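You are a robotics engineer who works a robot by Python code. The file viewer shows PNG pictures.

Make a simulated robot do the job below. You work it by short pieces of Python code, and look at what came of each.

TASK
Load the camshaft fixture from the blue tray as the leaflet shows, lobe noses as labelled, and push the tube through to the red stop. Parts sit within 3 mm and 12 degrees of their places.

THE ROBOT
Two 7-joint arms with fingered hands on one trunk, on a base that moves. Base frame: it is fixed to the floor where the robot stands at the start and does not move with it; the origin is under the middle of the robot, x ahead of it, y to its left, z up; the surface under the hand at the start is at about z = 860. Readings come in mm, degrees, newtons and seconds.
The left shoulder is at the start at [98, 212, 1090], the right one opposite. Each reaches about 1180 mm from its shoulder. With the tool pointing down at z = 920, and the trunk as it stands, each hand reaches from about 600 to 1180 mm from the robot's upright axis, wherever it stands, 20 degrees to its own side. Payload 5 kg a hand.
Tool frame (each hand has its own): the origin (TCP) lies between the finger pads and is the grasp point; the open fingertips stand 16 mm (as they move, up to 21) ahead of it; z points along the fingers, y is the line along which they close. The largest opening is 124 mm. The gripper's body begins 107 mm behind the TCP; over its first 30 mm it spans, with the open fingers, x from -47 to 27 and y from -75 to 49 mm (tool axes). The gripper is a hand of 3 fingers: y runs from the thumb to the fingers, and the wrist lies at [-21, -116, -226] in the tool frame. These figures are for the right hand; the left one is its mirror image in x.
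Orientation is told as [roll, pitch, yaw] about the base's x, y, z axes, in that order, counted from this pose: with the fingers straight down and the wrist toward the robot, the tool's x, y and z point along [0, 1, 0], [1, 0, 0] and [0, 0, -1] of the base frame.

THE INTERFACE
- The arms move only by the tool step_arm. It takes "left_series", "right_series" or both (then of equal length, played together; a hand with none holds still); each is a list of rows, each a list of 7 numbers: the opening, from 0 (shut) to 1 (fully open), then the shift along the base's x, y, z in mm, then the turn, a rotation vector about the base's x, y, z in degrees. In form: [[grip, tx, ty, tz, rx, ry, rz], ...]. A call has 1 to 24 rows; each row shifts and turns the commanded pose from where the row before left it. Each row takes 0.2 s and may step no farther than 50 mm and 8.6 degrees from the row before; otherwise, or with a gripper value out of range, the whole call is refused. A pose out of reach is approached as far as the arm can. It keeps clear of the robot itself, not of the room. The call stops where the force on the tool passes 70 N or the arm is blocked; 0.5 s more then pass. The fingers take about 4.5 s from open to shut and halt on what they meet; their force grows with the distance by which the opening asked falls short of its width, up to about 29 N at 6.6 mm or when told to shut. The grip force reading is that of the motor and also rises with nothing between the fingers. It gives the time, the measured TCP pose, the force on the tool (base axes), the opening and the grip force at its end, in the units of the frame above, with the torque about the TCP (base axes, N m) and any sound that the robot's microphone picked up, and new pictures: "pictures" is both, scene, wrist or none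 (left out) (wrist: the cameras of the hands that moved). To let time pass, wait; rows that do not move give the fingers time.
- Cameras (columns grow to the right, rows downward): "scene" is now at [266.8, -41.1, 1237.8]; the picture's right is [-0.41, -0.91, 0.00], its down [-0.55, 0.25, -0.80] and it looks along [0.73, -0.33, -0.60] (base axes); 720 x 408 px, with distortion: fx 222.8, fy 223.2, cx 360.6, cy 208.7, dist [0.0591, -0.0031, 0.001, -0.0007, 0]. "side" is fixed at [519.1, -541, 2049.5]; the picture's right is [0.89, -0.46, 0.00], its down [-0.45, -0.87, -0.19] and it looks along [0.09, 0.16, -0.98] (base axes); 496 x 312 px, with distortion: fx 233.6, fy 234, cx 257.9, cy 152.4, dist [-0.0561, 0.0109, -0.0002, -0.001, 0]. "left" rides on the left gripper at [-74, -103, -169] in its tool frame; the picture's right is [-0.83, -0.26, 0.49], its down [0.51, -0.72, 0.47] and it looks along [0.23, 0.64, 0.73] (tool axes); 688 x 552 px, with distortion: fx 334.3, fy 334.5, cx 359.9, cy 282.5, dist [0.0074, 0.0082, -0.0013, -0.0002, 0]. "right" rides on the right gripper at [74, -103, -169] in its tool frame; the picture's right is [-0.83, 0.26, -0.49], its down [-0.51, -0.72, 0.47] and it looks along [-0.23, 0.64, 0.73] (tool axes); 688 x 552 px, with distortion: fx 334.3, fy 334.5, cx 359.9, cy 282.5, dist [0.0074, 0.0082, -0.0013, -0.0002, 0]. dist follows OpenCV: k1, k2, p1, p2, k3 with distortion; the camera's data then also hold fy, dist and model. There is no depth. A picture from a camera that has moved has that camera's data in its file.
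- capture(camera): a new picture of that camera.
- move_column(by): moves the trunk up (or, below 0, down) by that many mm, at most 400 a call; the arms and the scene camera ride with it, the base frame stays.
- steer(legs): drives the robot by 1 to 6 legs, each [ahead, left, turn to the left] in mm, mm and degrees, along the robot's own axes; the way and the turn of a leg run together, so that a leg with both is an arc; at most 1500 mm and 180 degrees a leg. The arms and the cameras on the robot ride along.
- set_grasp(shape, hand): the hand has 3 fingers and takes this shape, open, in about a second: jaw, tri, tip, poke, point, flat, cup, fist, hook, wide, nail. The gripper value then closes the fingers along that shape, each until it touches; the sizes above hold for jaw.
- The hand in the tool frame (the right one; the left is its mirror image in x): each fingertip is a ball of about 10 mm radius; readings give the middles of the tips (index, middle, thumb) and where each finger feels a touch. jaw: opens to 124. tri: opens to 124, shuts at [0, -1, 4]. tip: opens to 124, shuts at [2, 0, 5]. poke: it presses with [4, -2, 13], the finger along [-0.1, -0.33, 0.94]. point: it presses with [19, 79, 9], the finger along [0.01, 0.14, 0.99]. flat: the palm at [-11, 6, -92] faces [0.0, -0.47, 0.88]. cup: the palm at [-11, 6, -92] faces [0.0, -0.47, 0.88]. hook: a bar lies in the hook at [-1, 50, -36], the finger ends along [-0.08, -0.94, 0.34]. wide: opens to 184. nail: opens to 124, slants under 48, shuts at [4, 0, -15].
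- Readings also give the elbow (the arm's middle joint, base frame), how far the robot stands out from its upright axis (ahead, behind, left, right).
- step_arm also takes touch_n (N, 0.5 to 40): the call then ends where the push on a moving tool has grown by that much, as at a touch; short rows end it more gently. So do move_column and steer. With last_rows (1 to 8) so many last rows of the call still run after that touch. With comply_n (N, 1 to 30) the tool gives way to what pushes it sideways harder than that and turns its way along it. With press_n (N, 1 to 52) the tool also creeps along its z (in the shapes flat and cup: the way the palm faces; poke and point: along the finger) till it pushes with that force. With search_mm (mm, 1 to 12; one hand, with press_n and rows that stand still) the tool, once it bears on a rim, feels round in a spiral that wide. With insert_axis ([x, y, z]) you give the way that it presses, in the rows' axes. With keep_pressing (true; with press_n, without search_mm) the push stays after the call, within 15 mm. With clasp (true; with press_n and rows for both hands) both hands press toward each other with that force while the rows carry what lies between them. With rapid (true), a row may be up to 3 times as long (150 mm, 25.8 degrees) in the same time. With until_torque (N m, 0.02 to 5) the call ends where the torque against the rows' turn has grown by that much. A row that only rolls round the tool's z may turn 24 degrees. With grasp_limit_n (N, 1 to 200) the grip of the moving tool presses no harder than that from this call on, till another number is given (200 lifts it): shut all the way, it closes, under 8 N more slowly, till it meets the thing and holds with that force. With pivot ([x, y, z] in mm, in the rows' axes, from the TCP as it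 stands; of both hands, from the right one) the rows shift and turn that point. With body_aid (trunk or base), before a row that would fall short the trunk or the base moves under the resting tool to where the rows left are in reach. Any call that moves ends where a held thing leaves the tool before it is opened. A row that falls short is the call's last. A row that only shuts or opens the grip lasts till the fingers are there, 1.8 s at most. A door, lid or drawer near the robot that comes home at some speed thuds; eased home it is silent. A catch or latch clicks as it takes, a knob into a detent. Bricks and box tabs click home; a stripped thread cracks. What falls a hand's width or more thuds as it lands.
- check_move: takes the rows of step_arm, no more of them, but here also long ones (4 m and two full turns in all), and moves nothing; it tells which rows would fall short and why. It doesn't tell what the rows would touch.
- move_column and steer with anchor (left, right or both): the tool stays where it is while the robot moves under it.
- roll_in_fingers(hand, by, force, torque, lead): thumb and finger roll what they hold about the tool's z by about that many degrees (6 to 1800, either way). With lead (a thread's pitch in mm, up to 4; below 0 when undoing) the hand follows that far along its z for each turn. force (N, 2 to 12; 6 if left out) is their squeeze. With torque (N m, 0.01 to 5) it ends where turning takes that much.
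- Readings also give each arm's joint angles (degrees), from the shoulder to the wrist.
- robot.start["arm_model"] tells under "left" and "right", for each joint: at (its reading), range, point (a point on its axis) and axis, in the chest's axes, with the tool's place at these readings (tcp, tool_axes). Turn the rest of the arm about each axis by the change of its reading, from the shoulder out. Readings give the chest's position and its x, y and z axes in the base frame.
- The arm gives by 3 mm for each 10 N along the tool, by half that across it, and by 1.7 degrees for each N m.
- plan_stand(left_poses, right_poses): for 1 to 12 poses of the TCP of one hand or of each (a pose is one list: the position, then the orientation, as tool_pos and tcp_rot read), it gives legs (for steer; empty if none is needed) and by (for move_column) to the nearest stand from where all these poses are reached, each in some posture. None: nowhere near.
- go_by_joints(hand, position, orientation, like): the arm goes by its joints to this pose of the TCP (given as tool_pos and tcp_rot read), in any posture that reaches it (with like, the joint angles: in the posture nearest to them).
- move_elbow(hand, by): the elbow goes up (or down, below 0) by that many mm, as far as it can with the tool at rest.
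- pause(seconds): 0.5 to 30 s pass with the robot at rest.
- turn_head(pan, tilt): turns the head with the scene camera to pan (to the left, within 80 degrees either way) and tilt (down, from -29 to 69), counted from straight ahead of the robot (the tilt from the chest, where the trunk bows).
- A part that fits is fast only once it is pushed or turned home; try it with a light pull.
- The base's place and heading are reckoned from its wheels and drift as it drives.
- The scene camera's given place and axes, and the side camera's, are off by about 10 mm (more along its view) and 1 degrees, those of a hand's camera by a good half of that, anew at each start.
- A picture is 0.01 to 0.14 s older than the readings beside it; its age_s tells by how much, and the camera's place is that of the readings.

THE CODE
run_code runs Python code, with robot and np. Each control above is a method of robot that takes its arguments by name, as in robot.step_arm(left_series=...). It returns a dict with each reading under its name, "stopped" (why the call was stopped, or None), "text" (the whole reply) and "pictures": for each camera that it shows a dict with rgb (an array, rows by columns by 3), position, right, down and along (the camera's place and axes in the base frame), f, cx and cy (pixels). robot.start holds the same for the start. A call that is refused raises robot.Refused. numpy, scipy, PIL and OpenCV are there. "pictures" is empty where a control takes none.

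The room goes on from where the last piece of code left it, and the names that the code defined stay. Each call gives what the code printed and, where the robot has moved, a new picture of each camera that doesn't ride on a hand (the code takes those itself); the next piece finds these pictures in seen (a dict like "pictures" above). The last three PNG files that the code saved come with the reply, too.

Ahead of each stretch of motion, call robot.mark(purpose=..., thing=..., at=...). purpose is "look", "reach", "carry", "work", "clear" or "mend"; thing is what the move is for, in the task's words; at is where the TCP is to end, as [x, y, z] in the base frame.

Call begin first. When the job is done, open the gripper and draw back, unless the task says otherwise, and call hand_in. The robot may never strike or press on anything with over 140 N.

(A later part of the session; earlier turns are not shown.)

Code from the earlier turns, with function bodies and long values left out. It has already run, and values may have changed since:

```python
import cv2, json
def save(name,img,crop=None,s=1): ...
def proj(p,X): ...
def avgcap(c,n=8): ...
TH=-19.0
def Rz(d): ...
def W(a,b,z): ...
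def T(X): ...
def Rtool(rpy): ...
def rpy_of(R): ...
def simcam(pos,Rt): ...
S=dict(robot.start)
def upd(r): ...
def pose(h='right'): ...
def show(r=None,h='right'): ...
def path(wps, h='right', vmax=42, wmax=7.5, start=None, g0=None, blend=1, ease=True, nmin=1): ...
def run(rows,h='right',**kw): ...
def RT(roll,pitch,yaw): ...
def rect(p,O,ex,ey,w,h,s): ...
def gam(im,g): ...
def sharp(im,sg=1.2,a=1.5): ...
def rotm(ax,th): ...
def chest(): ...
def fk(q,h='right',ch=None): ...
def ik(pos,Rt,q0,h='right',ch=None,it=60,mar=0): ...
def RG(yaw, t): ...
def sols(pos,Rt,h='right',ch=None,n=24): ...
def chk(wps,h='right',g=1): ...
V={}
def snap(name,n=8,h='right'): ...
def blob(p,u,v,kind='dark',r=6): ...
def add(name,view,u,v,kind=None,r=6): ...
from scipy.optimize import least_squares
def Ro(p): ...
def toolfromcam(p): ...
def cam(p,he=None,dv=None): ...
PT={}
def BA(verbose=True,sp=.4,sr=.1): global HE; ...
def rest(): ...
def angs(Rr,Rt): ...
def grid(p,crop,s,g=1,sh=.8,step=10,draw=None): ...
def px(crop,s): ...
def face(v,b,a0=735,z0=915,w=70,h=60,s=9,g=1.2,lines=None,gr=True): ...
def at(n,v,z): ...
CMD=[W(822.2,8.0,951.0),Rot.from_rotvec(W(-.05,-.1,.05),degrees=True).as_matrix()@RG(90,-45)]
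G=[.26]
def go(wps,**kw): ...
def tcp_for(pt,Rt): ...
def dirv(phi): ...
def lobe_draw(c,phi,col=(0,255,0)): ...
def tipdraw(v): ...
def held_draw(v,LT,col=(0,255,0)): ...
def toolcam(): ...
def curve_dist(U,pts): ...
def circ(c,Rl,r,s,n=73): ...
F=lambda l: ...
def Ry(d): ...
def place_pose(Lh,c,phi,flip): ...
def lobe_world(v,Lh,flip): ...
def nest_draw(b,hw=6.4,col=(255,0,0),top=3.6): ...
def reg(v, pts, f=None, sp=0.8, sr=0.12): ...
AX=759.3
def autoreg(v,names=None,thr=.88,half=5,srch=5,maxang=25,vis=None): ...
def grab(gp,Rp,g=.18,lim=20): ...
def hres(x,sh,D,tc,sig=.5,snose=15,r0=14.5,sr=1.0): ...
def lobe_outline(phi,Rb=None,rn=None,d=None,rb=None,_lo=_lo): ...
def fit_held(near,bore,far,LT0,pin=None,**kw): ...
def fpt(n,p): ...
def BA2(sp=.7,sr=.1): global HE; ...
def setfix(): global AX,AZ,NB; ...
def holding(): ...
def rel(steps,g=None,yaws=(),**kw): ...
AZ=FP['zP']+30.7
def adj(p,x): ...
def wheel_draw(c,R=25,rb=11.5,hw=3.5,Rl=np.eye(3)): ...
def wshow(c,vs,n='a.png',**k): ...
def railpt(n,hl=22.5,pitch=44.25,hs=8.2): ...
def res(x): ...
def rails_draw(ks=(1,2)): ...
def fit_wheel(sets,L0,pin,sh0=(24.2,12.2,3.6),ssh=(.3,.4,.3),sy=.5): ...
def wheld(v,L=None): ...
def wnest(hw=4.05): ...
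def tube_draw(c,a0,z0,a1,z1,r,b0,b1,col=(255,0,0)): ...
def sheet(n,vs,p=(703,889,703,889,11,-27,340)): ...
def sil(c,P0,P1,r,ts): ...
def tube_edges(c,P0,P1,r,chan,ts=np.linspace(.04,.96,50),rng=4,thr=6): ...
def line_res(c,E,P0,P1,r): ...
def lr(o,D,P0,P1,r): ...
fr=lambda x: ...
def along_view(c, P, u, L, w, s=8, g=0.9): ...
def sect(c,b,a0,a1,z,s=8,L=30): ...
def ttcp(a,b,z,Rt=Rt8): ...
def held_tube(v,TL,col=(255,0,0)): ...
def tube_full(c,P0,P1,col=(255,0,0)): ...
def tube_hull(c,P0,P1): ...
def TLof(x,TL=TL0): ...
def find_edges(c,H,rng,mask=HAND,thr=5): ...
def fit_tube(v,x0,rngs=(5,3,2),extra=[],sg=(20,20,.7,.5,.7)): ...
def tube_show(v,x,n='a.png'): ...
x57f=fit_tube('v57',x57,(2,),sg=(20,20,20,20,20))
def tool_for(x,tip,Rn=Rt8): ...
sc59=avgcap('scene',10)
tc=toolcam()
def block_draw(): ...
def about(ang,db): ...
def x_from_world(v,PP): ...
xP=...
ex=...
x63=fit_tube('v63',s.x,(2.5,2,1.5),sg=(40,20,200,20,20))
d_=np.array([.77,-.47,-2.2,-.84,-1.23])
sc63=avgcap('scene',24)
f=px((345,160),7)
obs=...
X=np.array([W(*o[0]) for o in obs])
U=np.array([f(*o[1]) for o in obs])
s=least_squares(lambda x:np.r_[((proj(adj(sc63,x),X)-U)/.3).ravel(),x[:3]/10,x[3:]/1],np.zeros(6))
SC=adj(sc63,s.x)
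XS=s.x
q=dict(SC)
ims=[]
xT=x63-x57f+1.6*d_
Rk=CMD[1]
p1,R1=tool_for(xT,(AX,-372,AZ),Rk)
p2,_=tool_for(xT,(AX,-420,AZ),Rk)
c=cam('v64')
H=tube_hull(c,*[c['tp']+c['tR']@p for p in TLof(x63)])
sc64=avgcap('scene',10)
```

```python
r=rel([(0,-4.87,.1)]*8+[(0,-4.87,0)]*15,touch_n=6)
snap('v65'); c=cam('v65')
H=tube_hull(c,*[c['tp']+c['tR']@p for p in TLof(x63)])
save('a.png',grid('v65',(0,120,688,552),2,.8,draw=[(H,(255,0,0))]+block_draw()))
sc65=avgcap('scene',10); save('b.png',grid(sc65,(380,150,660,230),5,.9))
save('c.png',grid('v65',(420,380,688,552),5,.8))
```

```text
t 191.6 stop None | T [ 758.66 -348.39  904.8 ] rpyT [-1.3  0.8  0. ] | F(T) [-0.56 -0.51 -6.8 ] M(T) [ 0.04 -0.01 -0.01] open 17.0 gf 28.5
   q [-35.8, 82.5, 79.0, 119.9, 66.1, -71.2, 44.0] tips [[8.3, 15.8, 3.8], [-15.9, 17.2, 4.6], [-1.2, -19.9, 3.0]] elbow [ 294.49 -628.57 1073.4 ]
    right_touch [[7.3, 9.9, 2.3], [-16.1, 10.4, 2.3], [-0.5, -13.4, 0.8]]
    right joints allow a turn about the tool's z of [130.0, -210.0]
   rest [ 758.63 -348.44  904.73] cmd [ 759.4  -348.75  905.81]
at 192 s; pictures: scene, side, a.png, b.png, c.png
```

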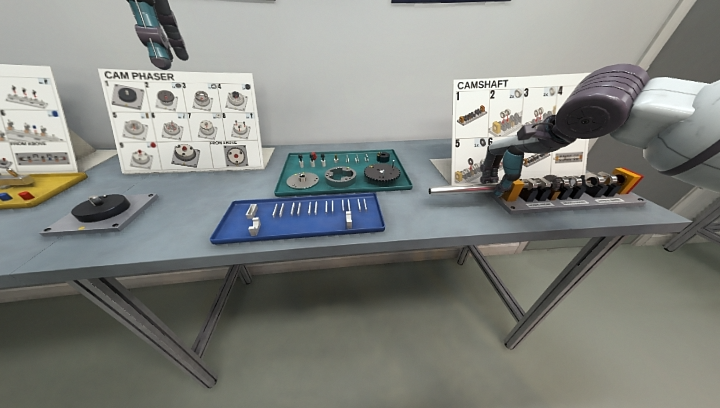

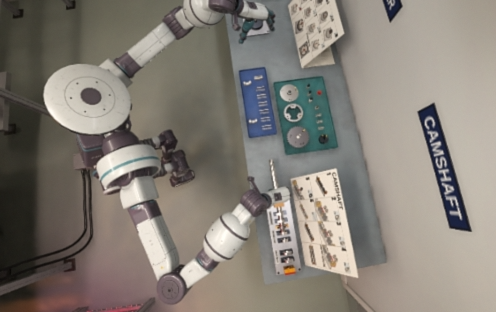

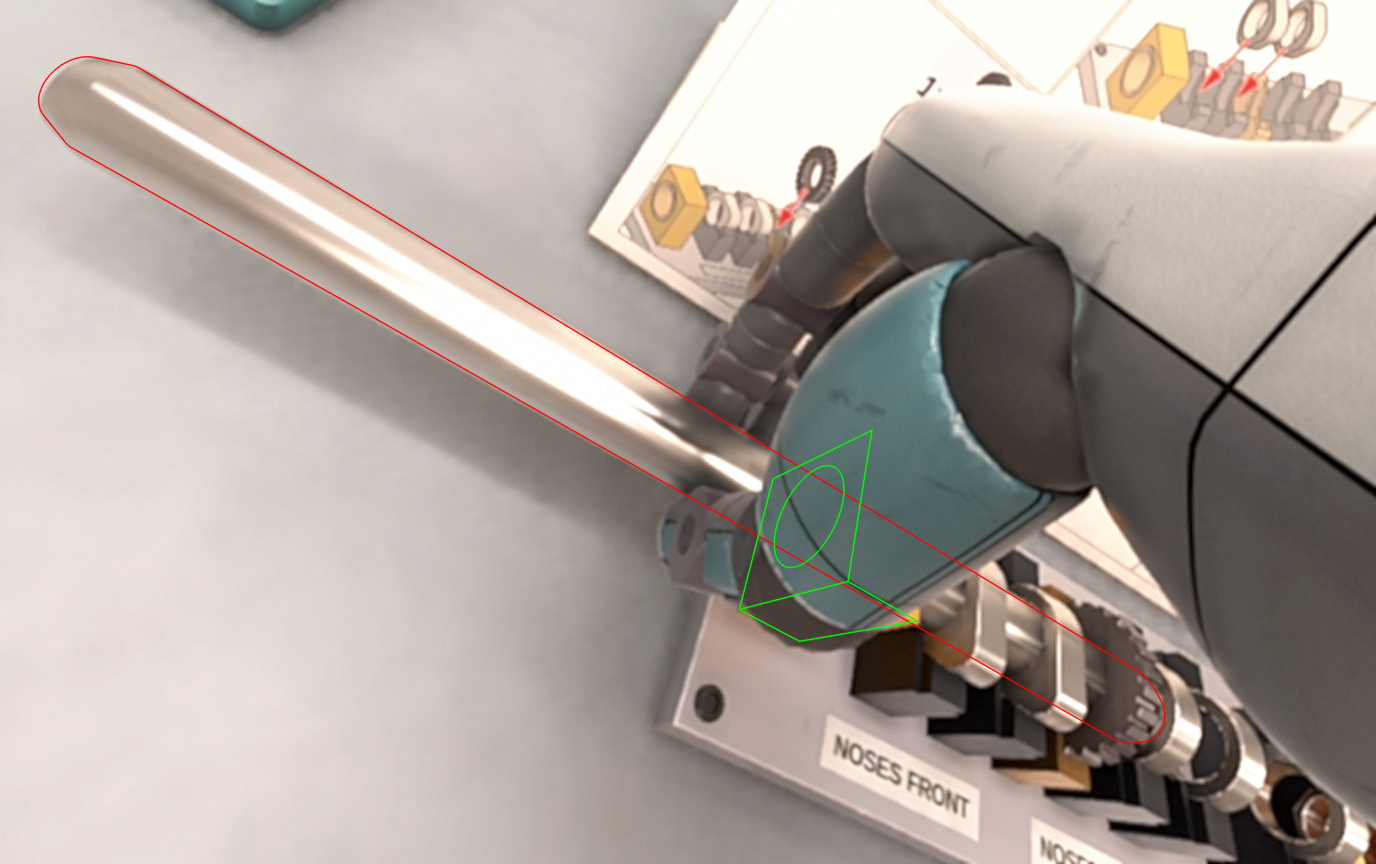

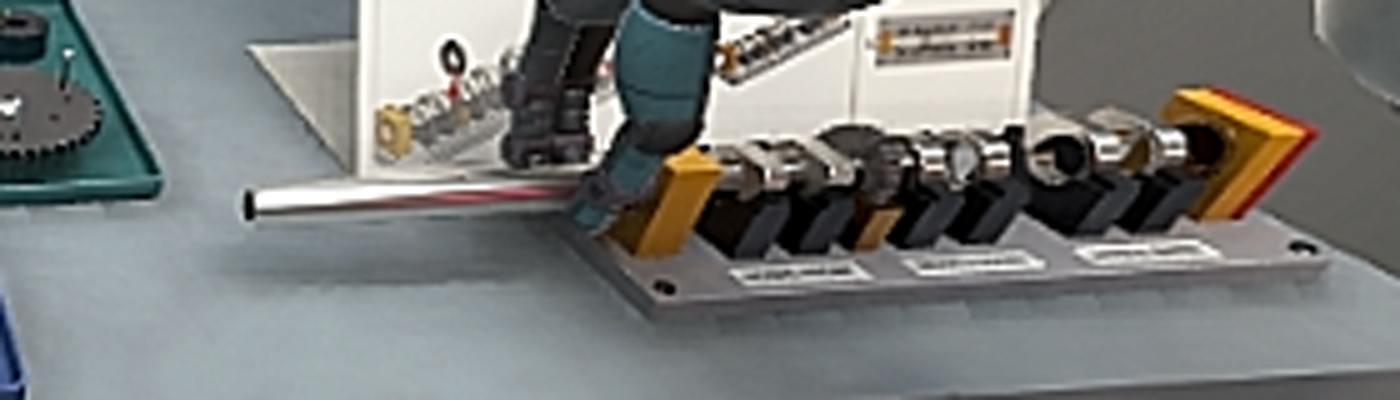

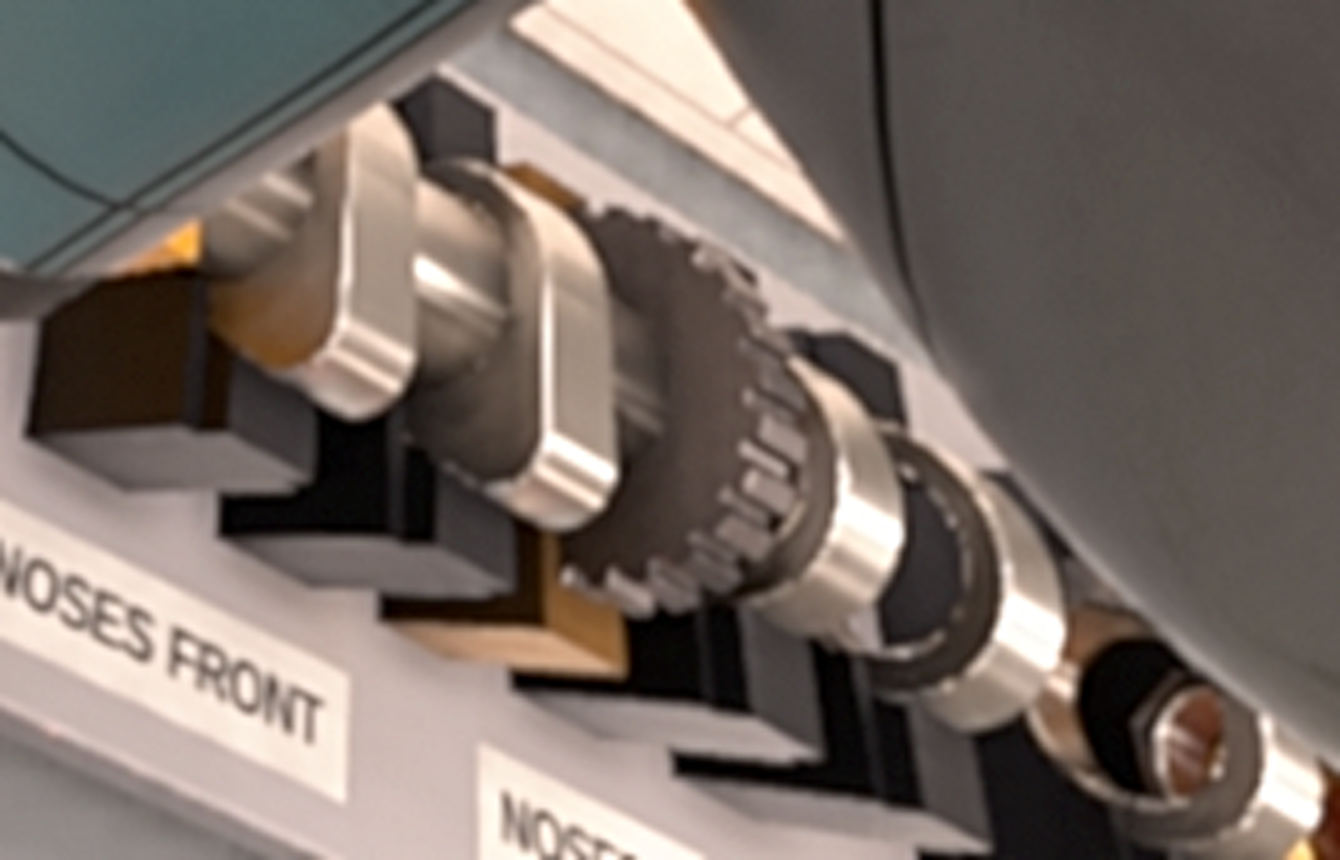

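```python
r=rel([(0,-2,0),(0,-1.8,0)],touch_n=4)
ps=W(AX-10,-134,AZ+3); Rs=RT(0,0,0)
robot.mark(purpose='reach',thing='tube',at=[float(x) for x in ps])
rows=[[.3,0,0,0,0,0,0]]+path([(W(AX+.6,-335,AZ+1),CMD[1],.3,15),(W(AX+.6,-146,AZ+3),Rs,.3,36),(W(AX-3,-136,AZ+3),Rs,.2,12),(ps,Rs,0,5)],start=CMD)+[[0,0,0,0,0,0,0]]
r=run(rows,grasp_limit_n=12); CMD[0],CMD[1]=ps,Rs; G[0]=0
snap('v66'); c=cam('v66')
H=tube_hull(c,W(AX,-535.5,AZ),W(AX,-175.5,AZ))
save('a.png',grid('v66',(300,300,688,552),3.5,.8,draw=[(H,(255,0,0))]+block_draw()))
sc66=avgcap('scene',16); save('b.png',grid(sc66,(380,150,660,230),5,.9))
```

```text
t 192.3 stop None | T [ 758.16 -352.15  903.6 ] rpyT [-1.3  0.8  0. ] | F(T) [ 1.2  0.2 -7.1] M(T) [0.05 0.01 0.04] open 17.0 gf 28.9
   q [-35.7, 82.2, 79.0, 119.7, 66.2, -71.1, 43.5] tips [[8.3, 15.8, 3.8], [-15.9, 17.2, 4.6], [-1.2, -19.9, 3.0]] elbow [ 292.93 -628.36 1074.3 ]
    right_touch [[7.8, 10.4, 2.6], [-16.5, 10.9, 2.3], [-1.1, -11.5, 0.4]]
    right joints allow a turn about the tool's z of [130.0, -210.0]
   rest [ 757.82 -352.97  905.02] cmd [ 759.4  -352.55  905.81]
t 196.4 stop None | T [ 747.79 -134.37  909.3 ] rpyT [ -0.3   0.7 -18.8] | F(T) [-0.1   0.92  1.1 ] M(T) [ 0.02 -0.03 -0.02] open 0.0 gf 0.0
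   q [-39.2, 108.1, 79.8, 126.8, 59.8, -92.0, 91.5] tips [[9.5, 10.4, 5.3], [-16.4, 6.1, 5.3], [-0.3, -9.0, 3.9]] elbow [ 472.14 -531.12 1130.3 ]
    right joints allow a turn about the tool's z of [100.0, -250.0]
at 196 s; pictures: scene, side, a.png, b.png
```

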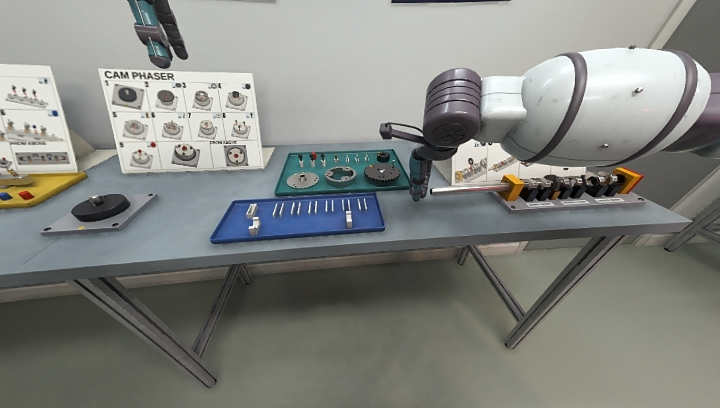

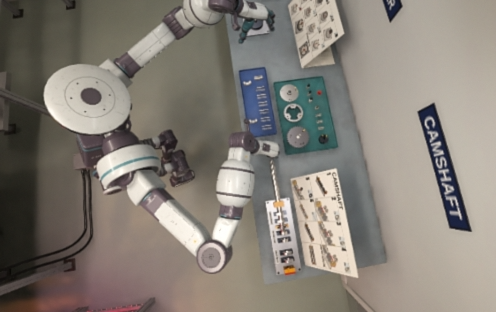

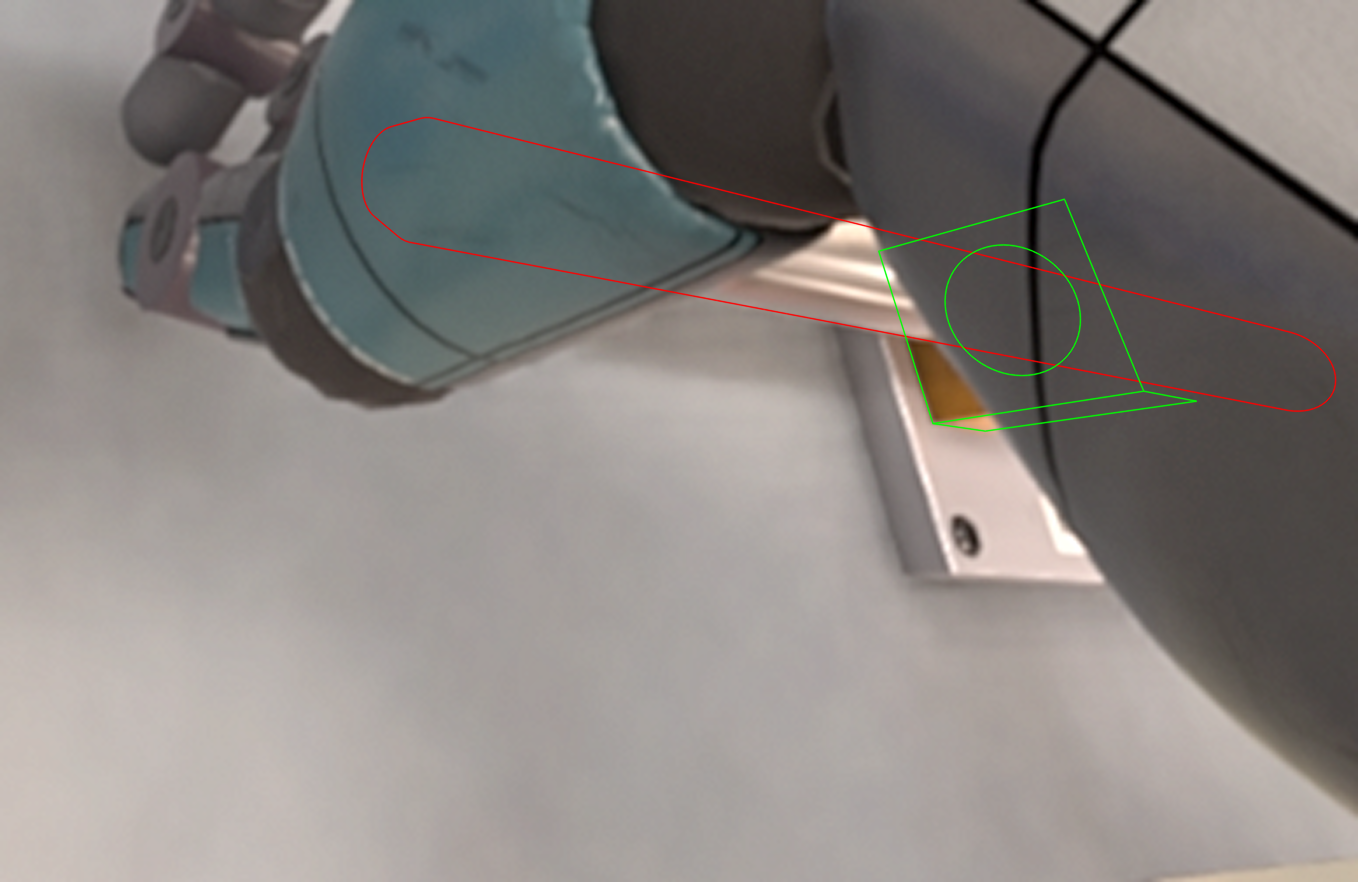

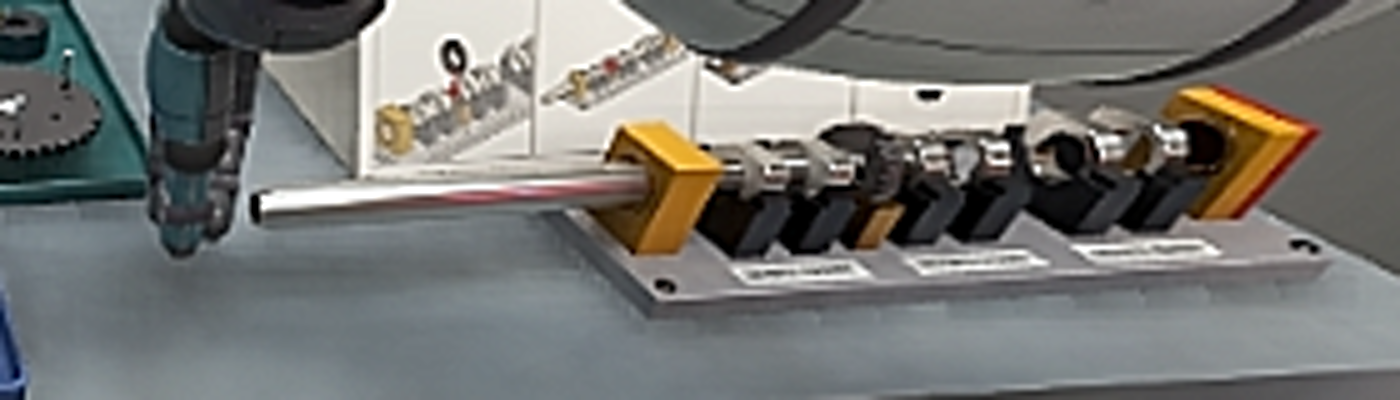

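```python
R0=np.array([[0,1,0],[1,0,0],[0,0,-1.]]); print(rpy_of(Rz(-TH)@cam('v66')['tR']))
sc66=avgcap('scene',30)
ims=[]
for im_ in(sc64,sc65,sc66):
    q=adj(im_,XS); q['rgb']=sharp(gam(im_['rgb'],.8),1,.3); im=rect(q,W(AX,-150,945),W(0,-1,0),W(0,0,-1),560,110,2.5); ims.append(im)
g=[cv2.cvtColor(i,cv2.COLOR_RGB2GRAY).astype(np.float32) for i in ims]
for k in(1,2):
    sh_=cv2.phaseCorrelate(g[0][170:,700:],g[k][170:,700:])[0]; print(sh_); ims[k]=cv2.warpAffine(ims[k],np.float32([[1,0,-sh_[0]],[0,1,-sh_[1]]]),ims[k].shape[1::-1])
for im in ims:
    for z in(891.6,906,920.4):
        for xx in range(0,im.shape[1],40): cv2.line(im,(xx,int((945-z)*2.5)),(xx+5,int((945-z)*2.5)),(255,0,0),1)
save('a.png',np.vstack(ims))
save('b.png',np.vstack([grid(i,(495,165,625,210),10,.8) for i in(sc65,sc66)]))
```

```text
[ -0.44   0.81 -18.84]
(-0.17112584421238353, 0.19905529108724096)
(0.038719130569177196, -0.05374152531582865)
at 196 s; pictures: a.png, b.png
```

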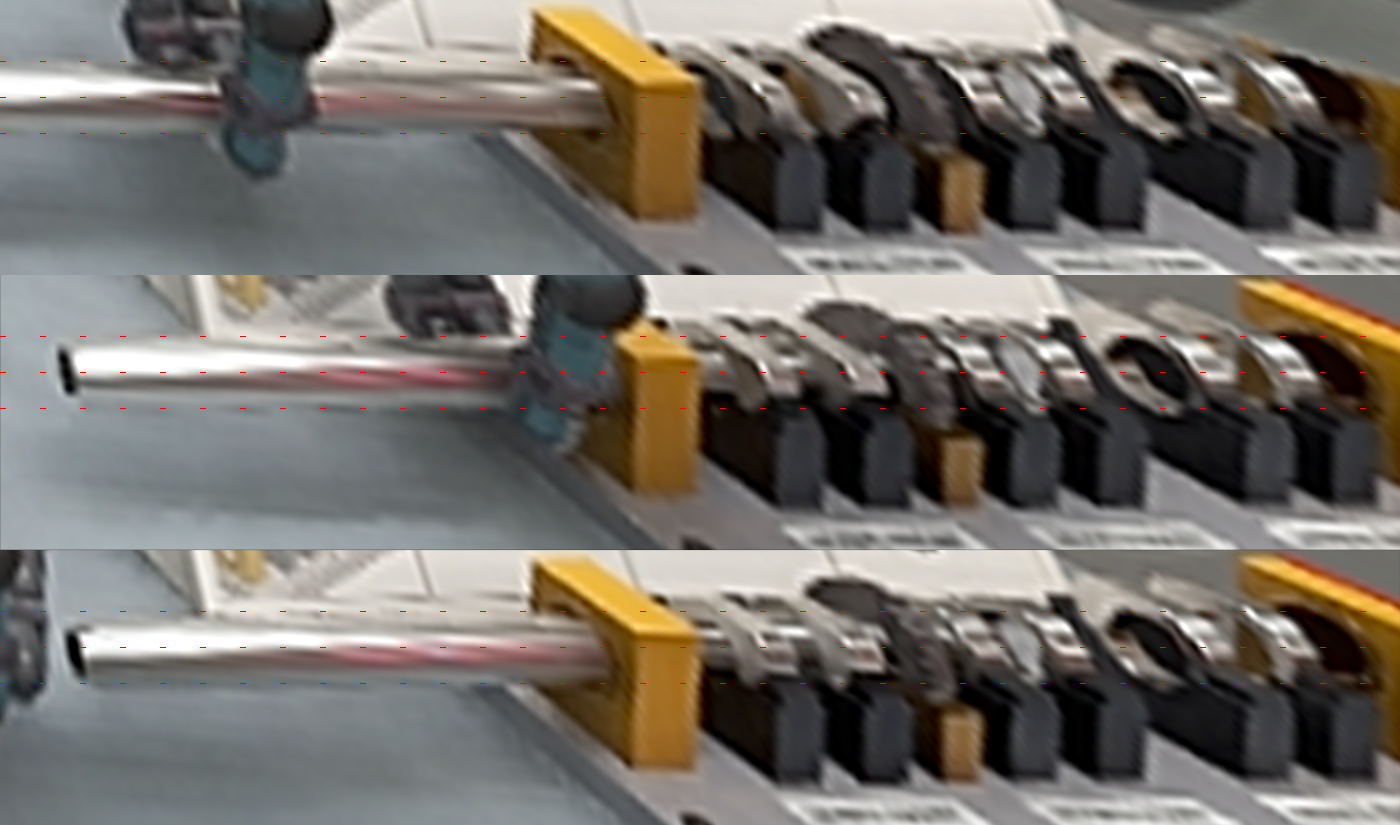

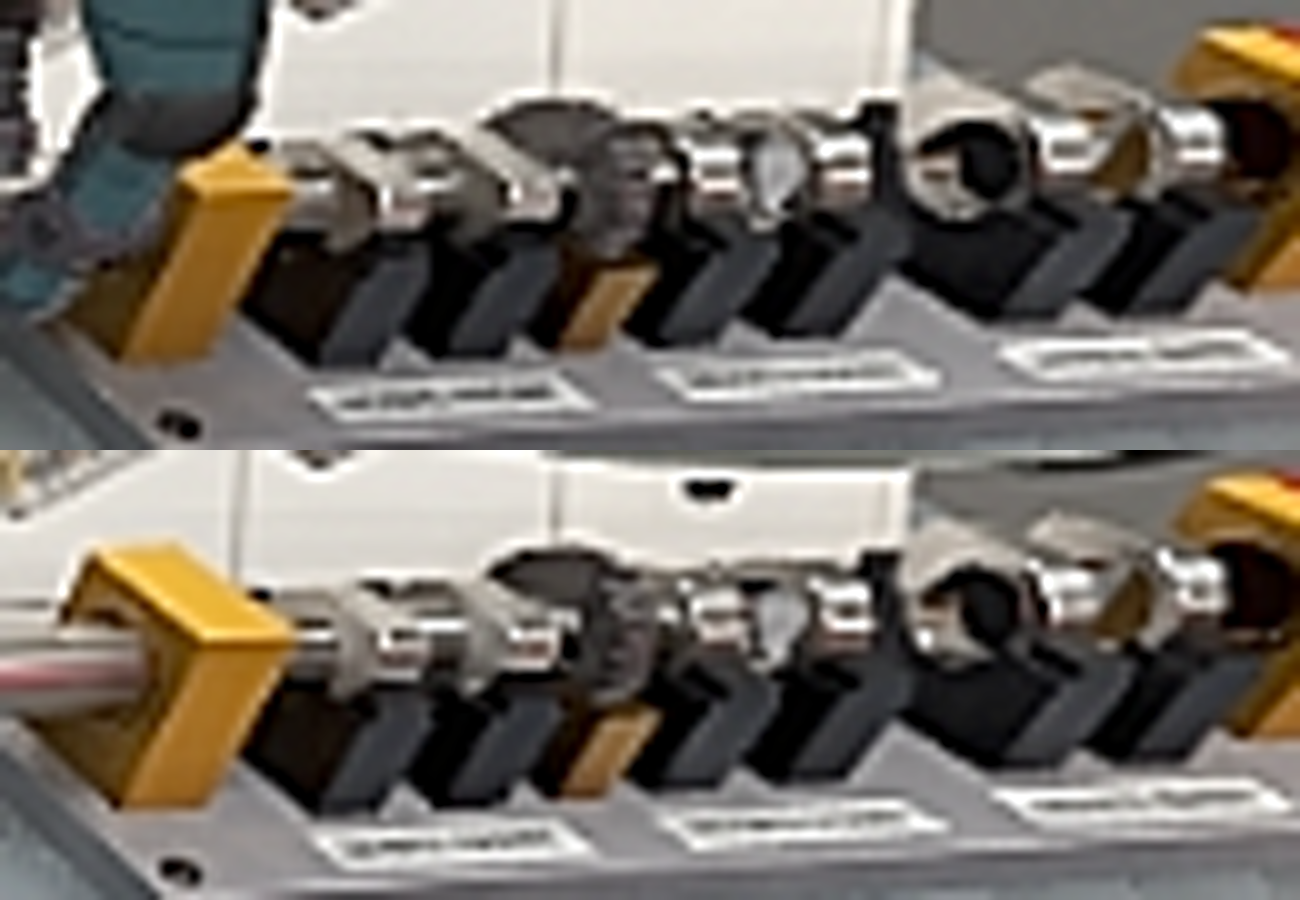

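```python
CMD[0],CMD[1]=(cam('v66')['tp']+pose()[0])/2,cam('v66')['tR']
Rs=RT(0,0,3); print(rpy_of(Rz(-TH)@Rs))
robot.mark(purpose='work',thing='tube',at=[float(x) for x in W(750.6,-319,909)])
rows=path([(W(750.6,-145,907.3),Rs,0)],start=CMD,ease=False,nmin=3)
steps=[(0,-8,0),(0,-10,.6),(0,-12,.7),(0,-12.3,.4)]+[(0,-12.27,0)]*10+[(0,-2.2,0)]*7
rows+=[[0,*map(float,W(*s_)),0,0,0] for s_ in steps]; print(len(rows))
r=run(rows,touch_n=9); print(r['text'][:900])
snap('v67'); c=cam('v67'); print(T(c['tp']))
H=tube_hull(c,W(AX,-703,AZ),W(AX,-343,AZ))
save('a.png',grid('v67',(300,300,688,552),3.5,.8,draw=[(H,(255,0,0))]+block_draw()))
sc67=avgcap('scene',16); save('b.png',grid(sc67,(460,150,660,220),7,.9))
```

```text
[0. 0. 3.]
24
t 205.8 stop stopped in row 24 (right hand): the force on the tool changed by as much as was asked; the commanded pose now lies on the row's line, as far along as the tool got | T [ 750.95 -320.79  908.8 ] rpyT [ 0.1 -0.2  3.2] | F(T) [-1.28  4.95 -0.8 ] M(T) [0.03 0.02 0.04] open 0.0 gf 3.0
   q [-36.4, 82.7, 79.9, 122.1, 67.1, -69.4, 44.0] tips [[9.2, 9.5, 5.0], [-14.5, 4.6, 5.1], [0.3, -5.9, 3.4]] elbow [ 292.54 -629.66 1074.9 ]
    right_touch [None, [-20.7, 6.9, 3.0], None]
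    right joints allow a turn about the tool's z of [130.0, -210.0]
    stopped in row 24 (right hand) the force on the tool changed by as much as was asked; the commanded pose now lies on the row's line, as far along as the tool got
clock: 205.8
left_tool_pos: [824.2, 54.9, 1195.5]
left_tcp_rot: [-0.1, 0.0, 0.0]
left_wrist_force: [-0.8, 0.8, 0.6]
left_ft_torque: [-0.01, -0.03, -0.01]
left_opening: 123.4
left_grasp_force: 0.1
left_shape: jaw
left_fingertips: [[-9.2, 70.2, 3.9], [16.0, 71.6, 4.8], [-0.3, -71.8, 2.1]]
left_joint angles: [124.2, 18.9, -42.8, 88.8, 48.5, -115.0, 44.5]
left_elbow: [559.0, 342.6, 1102.0]
right_tool_pos: [605.6, -547.8, 908.8]
right_tcp_rot: [0.1, -0.2, -15.8]
right_wrist_force: [0.4, 5.1, -0.8]
right_ft_torque: [0.04, 0.01, 0.04]
right_opening: 0.0
right_grasp_force: 3.0
right_shape: jaw
right_fingertips: [[9.2, 9.5, 5.0], [-14.5, 4.6, 5.1], [0.3, -5.9, 3.4]]
right_touch: [-, [-20.7, 6.9, 3.0], -]
right_joint angles: [-36.4, 82.7, 79.9, 122.1, 67.1, -69.4, 44.0]
right_elbow: [71.6, -690.6, 1074.9]
right joints allow a turn about the tool's z of: [130.0, -210.0]
trunk travel left (down, up)
[ 750.25 -319.98  909.65]
at 206 s; pictures: scene, side, a.png, b.png
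```

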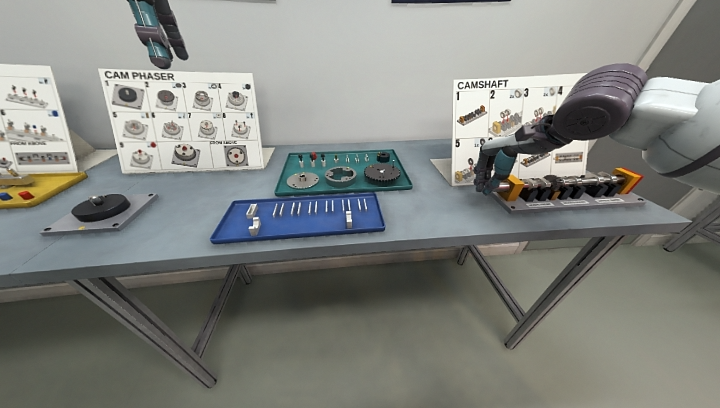

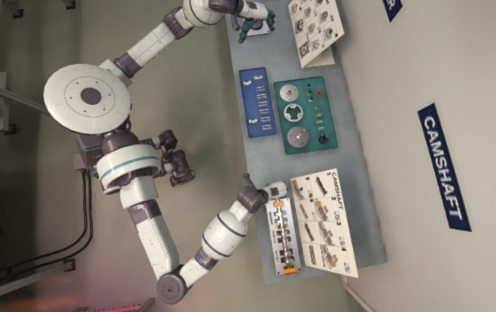

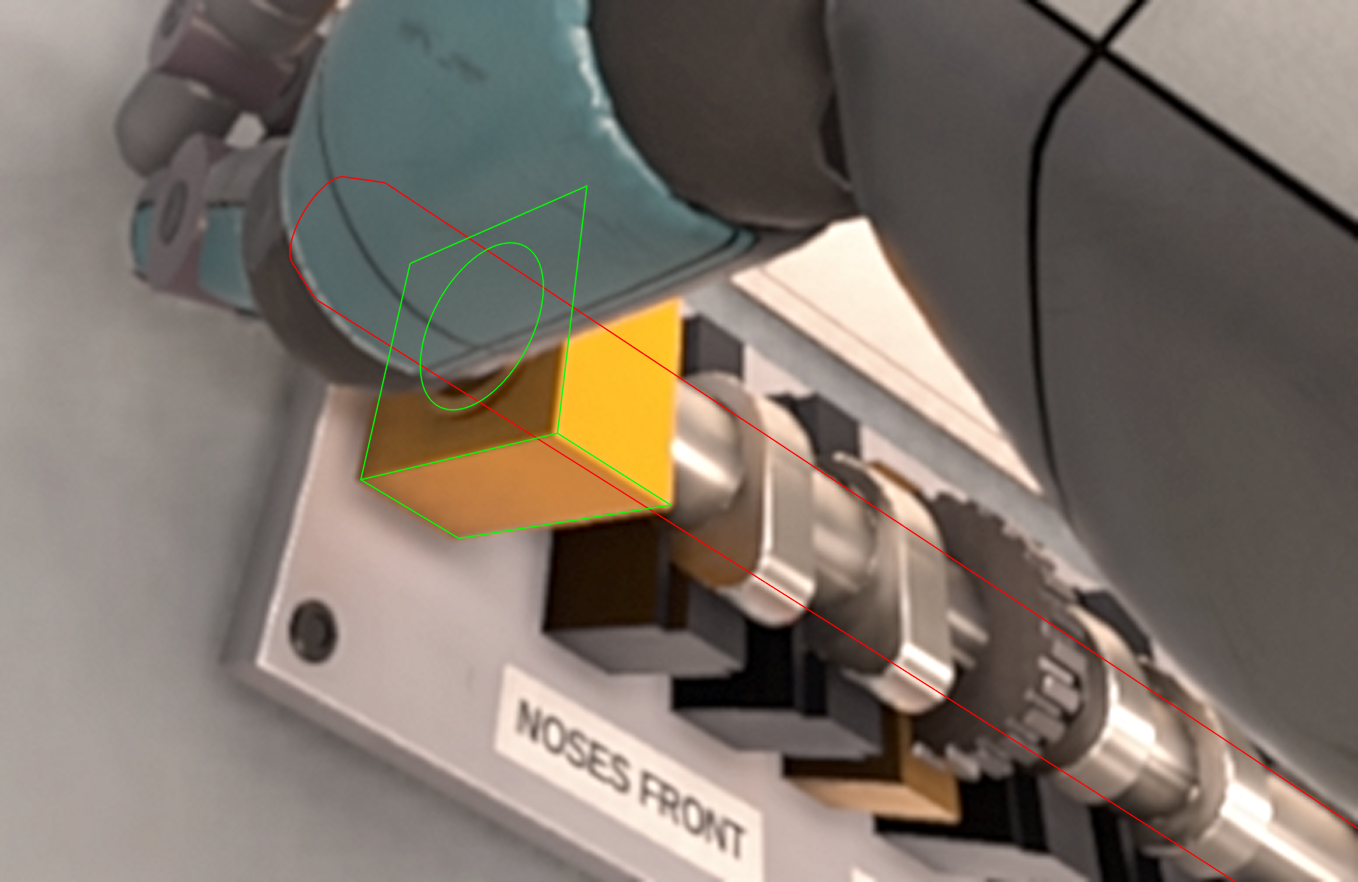

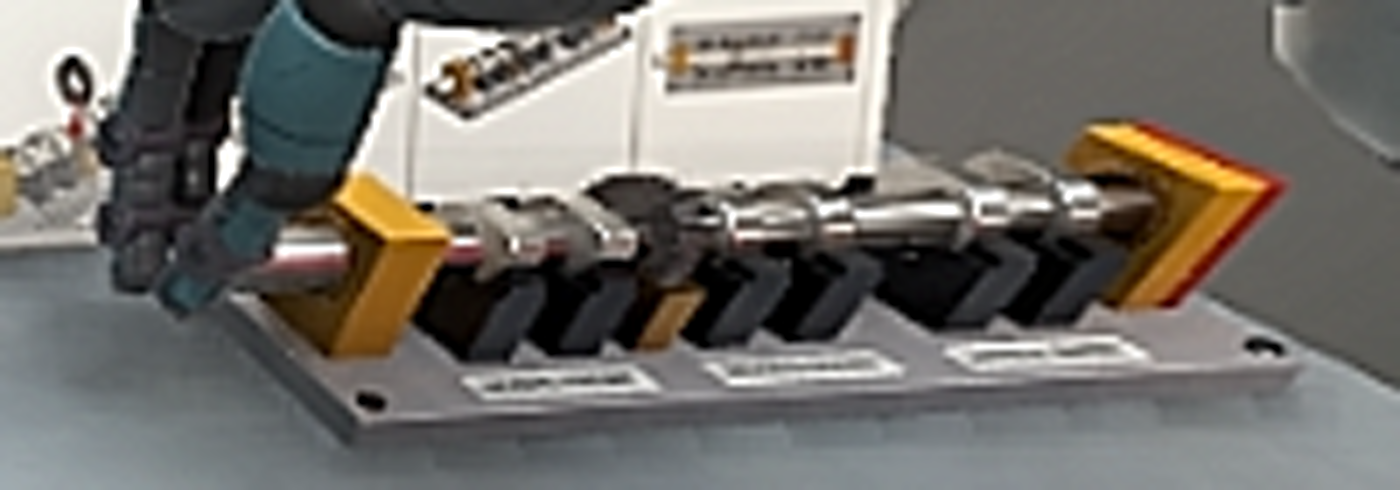

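```python
CMD[0],CMD[1]=(cam('v67')['tp']+pose()[0])/2,cam('v67')['tR']; G[0]=0
robot.mark(purpose='work',thing='tube',at=[float(x) for x in CMD[0]+W(0,-4,0)])
r=rel([(0,-1.2,0)]*4+[(0,0,0)]*2,touch_n=14)
p_,R_=pose(); t_=r.get('right_touch'); print([None if k is None else T(p_+R_@np.array(k)) for k in t_], T(p_+R_@np.array(S['right_fingertips'][1])))
snap('v68'); print(T(cam('v68')['tp']))
for v in('v67','v68'):
    c=cam(v); print(v,T(c['tp']+c['tR']@c['tips'][1]))
```

```text
t 207.1 stop None | T [ 751.21 -321.23  909.  ] rpyT [ 0.2 -0.2  3.1] | F(T) [-0.58 13.66  0.3 ] M(T) [0.02 0.02 0.11] open 0.0 gf 3.2
   q [-36.3, 82.5, 79.7, 122.0, 67.2, -69.3, 43.8] tips [[9.2, 9.5, 5.0], [-14.5, 4.6, 5.1], [0.3, -5.9, 3.4]] elbow [ 296.43 -629.91 1074.4 ]
    left_mean force [-0.05, -0.35, 0.07]
    right_mean force [4.25, 11.15, 1.17]
    right_touch [None, [-20.8, 7.2, 3.3], None]
    right joints allow a turn about the tool's z of [130.0, -210.0]
   rest [ 750.22 -321.15  909.36] cmd [ 750.6  -325.19  909.22]
[None, array([ 759.54, -341.6 ,  905.65]), None] [ 756.6  -335.44  903.87]
[ 750.22 -321.15  909.36]
v67 [ 755.67 -334.2   904.54]
v68 [ 755.62 -335.36  904.23]
at 207 s; pictures: scene, side
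```

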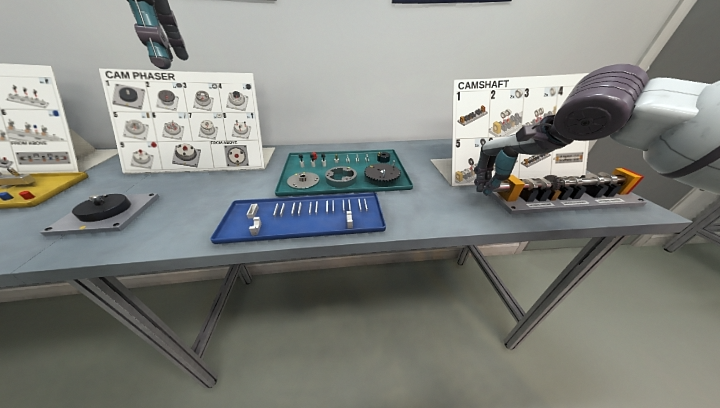

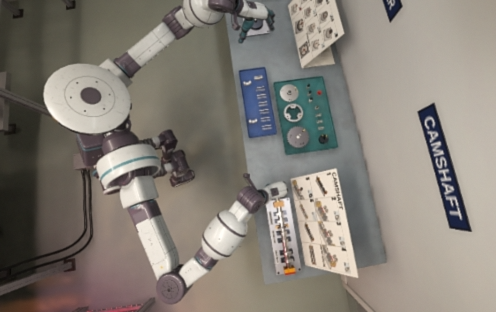

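```python
def camat(p,Rt):
    q=toolcam()
    for k in('right','down','along'): q[k]=Rt@q[k]
    q['position']=p+Rt@q['position']; return q
pts=np.array([W(AX,b,915) for b in(-341,-440,-560,-655,-710)])
for P_,rp in(((679,-587,1021),(0,0,-46)),((640,-500,1030),(0,10,-20)),((620,-470,1020),(0,15,-20)),((640,-540,1020),(0,10,-30)),((620,-450,1000),(0,20,-10)),((620,-500,1000),(0,15,-15))):
    print(P_,rp,np.round(proj(camat(W(*P_),RT(*rp)),pts)).tolist(),chk([(W(735,-300,960),RT(0,0,0)),(W(*P_),RT(*rp))])['text'][:60])
save('a.png',V['v1']['rgb'])
```

```text
(679, -587, 1021) (0, 0, -46) [[-388.0, 445.0], [29.0, 357.0], [232.0, 314.0], [327.0, 294.0], [367.0, 285.0]] every row is in reach
right fingertips at the last pose, as 
(640, -500, 1030) (0, 10, -20) [[131.0, 206.0], [254.0, 239.0], [367.0, 269.0], [437.0, 287.0], [472.0, 296.0]] every row is in reach
right fingertips at the last pose, as 
(620, -470, 1020) (0, 15, -20) [[185.0, 179.0], [298.0, 213.0], [405.0, 244.0], [473.0, 264.0], [507.0, 274.0]] every row is in reach
right fingertips at the last pose, as 
(640, -540, 1020) (0, 10, -30) [[11.0, 215.0], [179.0, 234.0], [317.0, 249.0], [398.0, 257.0], [436.0, 261.0]] every row is in reach
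right fingertips at the last pose, as 
(620, -450, 1000) (0, 20, -10) [[253.0, 155.0], [356.0, 206.0], [459.0, 256.0], [526.0, 288.0], [561.0, 305.0]] every row is in reach
right fingertips at the last pose, as 
(620, -500, 1000) (0, 15, -15) [[164.0, 144.0], [285.0, 192.0], [400.0, 238.0], [473.0, 266.0], [510.0, 280.0]] every row is in reach
right fingertips at the last pose, as
at 207 s; pictures: scene, side, a.png
```

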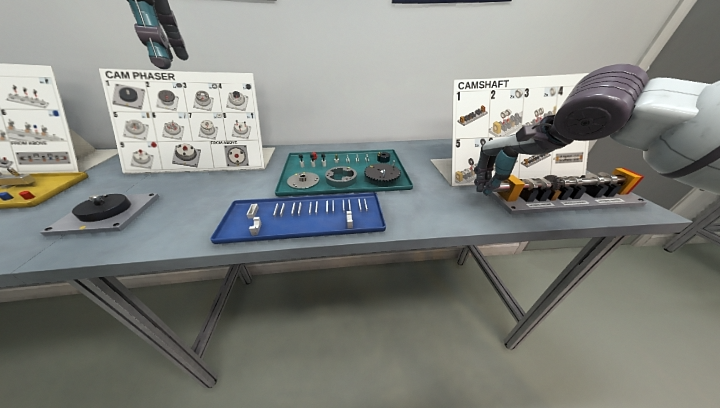

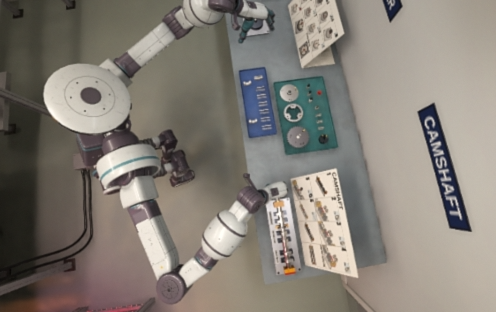

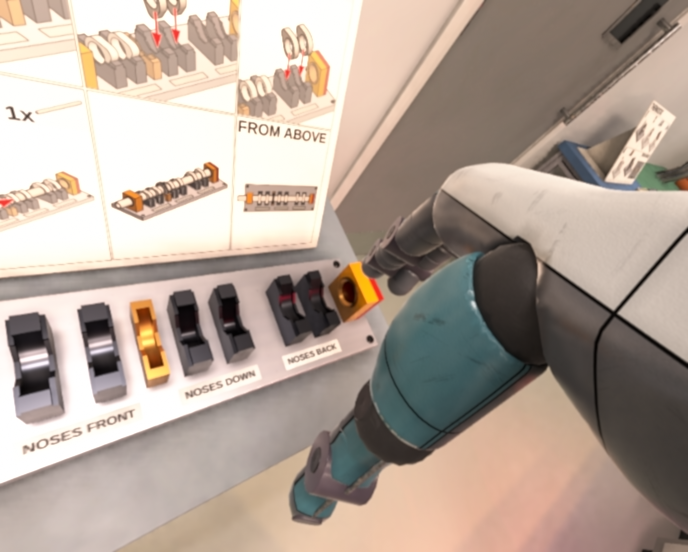

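```python
HM=np.array([(355,255),(440,180),(475,158),(688,185),(688,552),(285,552),(290,480),(365,380),(385,310)],np.float32)
cand=[]
for a in(600,630,660):
  for b in range(-420,-680,-20):
    for z in(1030,1060,1100,1140):
      for pit in(0,10,20):
        for yw in(10,0,-10,-20,-30):
            u_=proj(camat(W(a,b,z),RT(0,pit,yw)),pts)
            if all(30<x<660 and 30<y<520 and cv2.pointPolygonTest(HM,(float(x),float(y)),True)<-22 for x,y in u_): cand.append((np.linalg.norm([a-750,b+320,z-909])+abs(yw)*.8+pit*.8,a,b,z,pit,yw))
cand.sort()
for k in cand[:8]: print(np.round(k),np.round(proj(camat(W(*k[1:4]),RT(0,*k[4:])),pts)).tolist())
```

```text
[ 395.  600. -580. 1140.    0.  -20.] [[35.0, 237.0], [150.0, 264.0], [256.0, 289.0], [323.0, 304.0], [356.0, 312.0]]
[ 405.  660. -640. 1140.    0.    0.] [[41.0, 207.0], [136.0, 259.0], [234.0, 312.0], [302.0, 349.0], [338.0, 369.0]]
[ 408.  630. -660. 1100.    0.    0.] [[38.0, 153.0], [138.0, 211.0], [239.0, 269.0], [309.0, 310.0], [346.0, 332.0]]
[ 408.  660. -660. 1100.   10.    0.] [[34.0, 137.0], [138.0, 198.0], [244.0, 260.0], [316.0, 303.0], [354.0, 325.0]]
[ 413.  630. -640. 1140.    0.    0.] [[66.0, 192.0], [154.0, 242.0], [246.0, 294.0], [311.0, 330.0], [345.0, 349.0]]
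[ 415.  600. -620. 1140.    0.  -10.] [[45.0, 201.0], [148.0, 241.0], [248.0, 281.0], [314.0, 308.0], [349.0, 321.0]]
[ 418.  600. -660. 1100.    0.    0.] [[64.0, 140.0], [156.0, 195.0], [252.0, 253.0], [318.0, 292.0], [353.0, 313.0]]
[ 422.  600. -640. 1140.    0.    0.] [[87.0, 178.0], [170.0, 226.0], [257.0, 277.0], [318.0, 312.0], [351.0, 332.0]]
at 207 s; pictures: none, as the robot has not moved
```

```python
pe=W(640,-650,1120); Re=RT(0,0,0)
wps=[(W(750,-308,912),RT(0,0,3),0,12),(W(735,-308,965),RT(0,0,2),.3,25),(W(700,-400,1040),Re,1),(pe,Re,1)]
tx=chk(wps)['text']; print(tx[:80])
if 'every row' in tx:
    robot.mark(purpose='clear',thing='tube',at=[float(x) for x in pe])
    r=go(wps,hold=1)
    snap('v69',12); c=cam('v69')
    save('a.png',grid('v69',(0,110,420,400),3.3,.9))
    sc69=avgcap('scene',16); save('b.png',grid(sc69,(460,150,660,220),7,.9))
```

```text
every row is in reach
right fingertips at the last pose, as now bent (base frame
t 211.4 stop None | T [ 641.87 -650.25 1119.4 ] rpyT [ 0.1 -0.  -0.5] | F(T) [-0.07  0.51  0.  ] M(T) [-0.01 -0.01  0.04] open 117.9 gf 0.0
   q [-21.9, 71.4, 104.5, 95.6, 80.8, -98.5, 1.2] tips [[9.0, 68.0, 5.3], [-15.4, 70.8, 5.2], [0.3, -73.0, 2.3]] elbow [ 213.03 -642.02 1033.7 ]
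    right joints allow a turn about the tool's z of [60.0, -70.0]
   rest [ 642.79 -650.72 1119.7 ] err [ 2.79 -0.72 -0.3 ] [ 0.02 -0.01 -0.38]
at 211 s; pictures: scene, side, a.png, b.png
```

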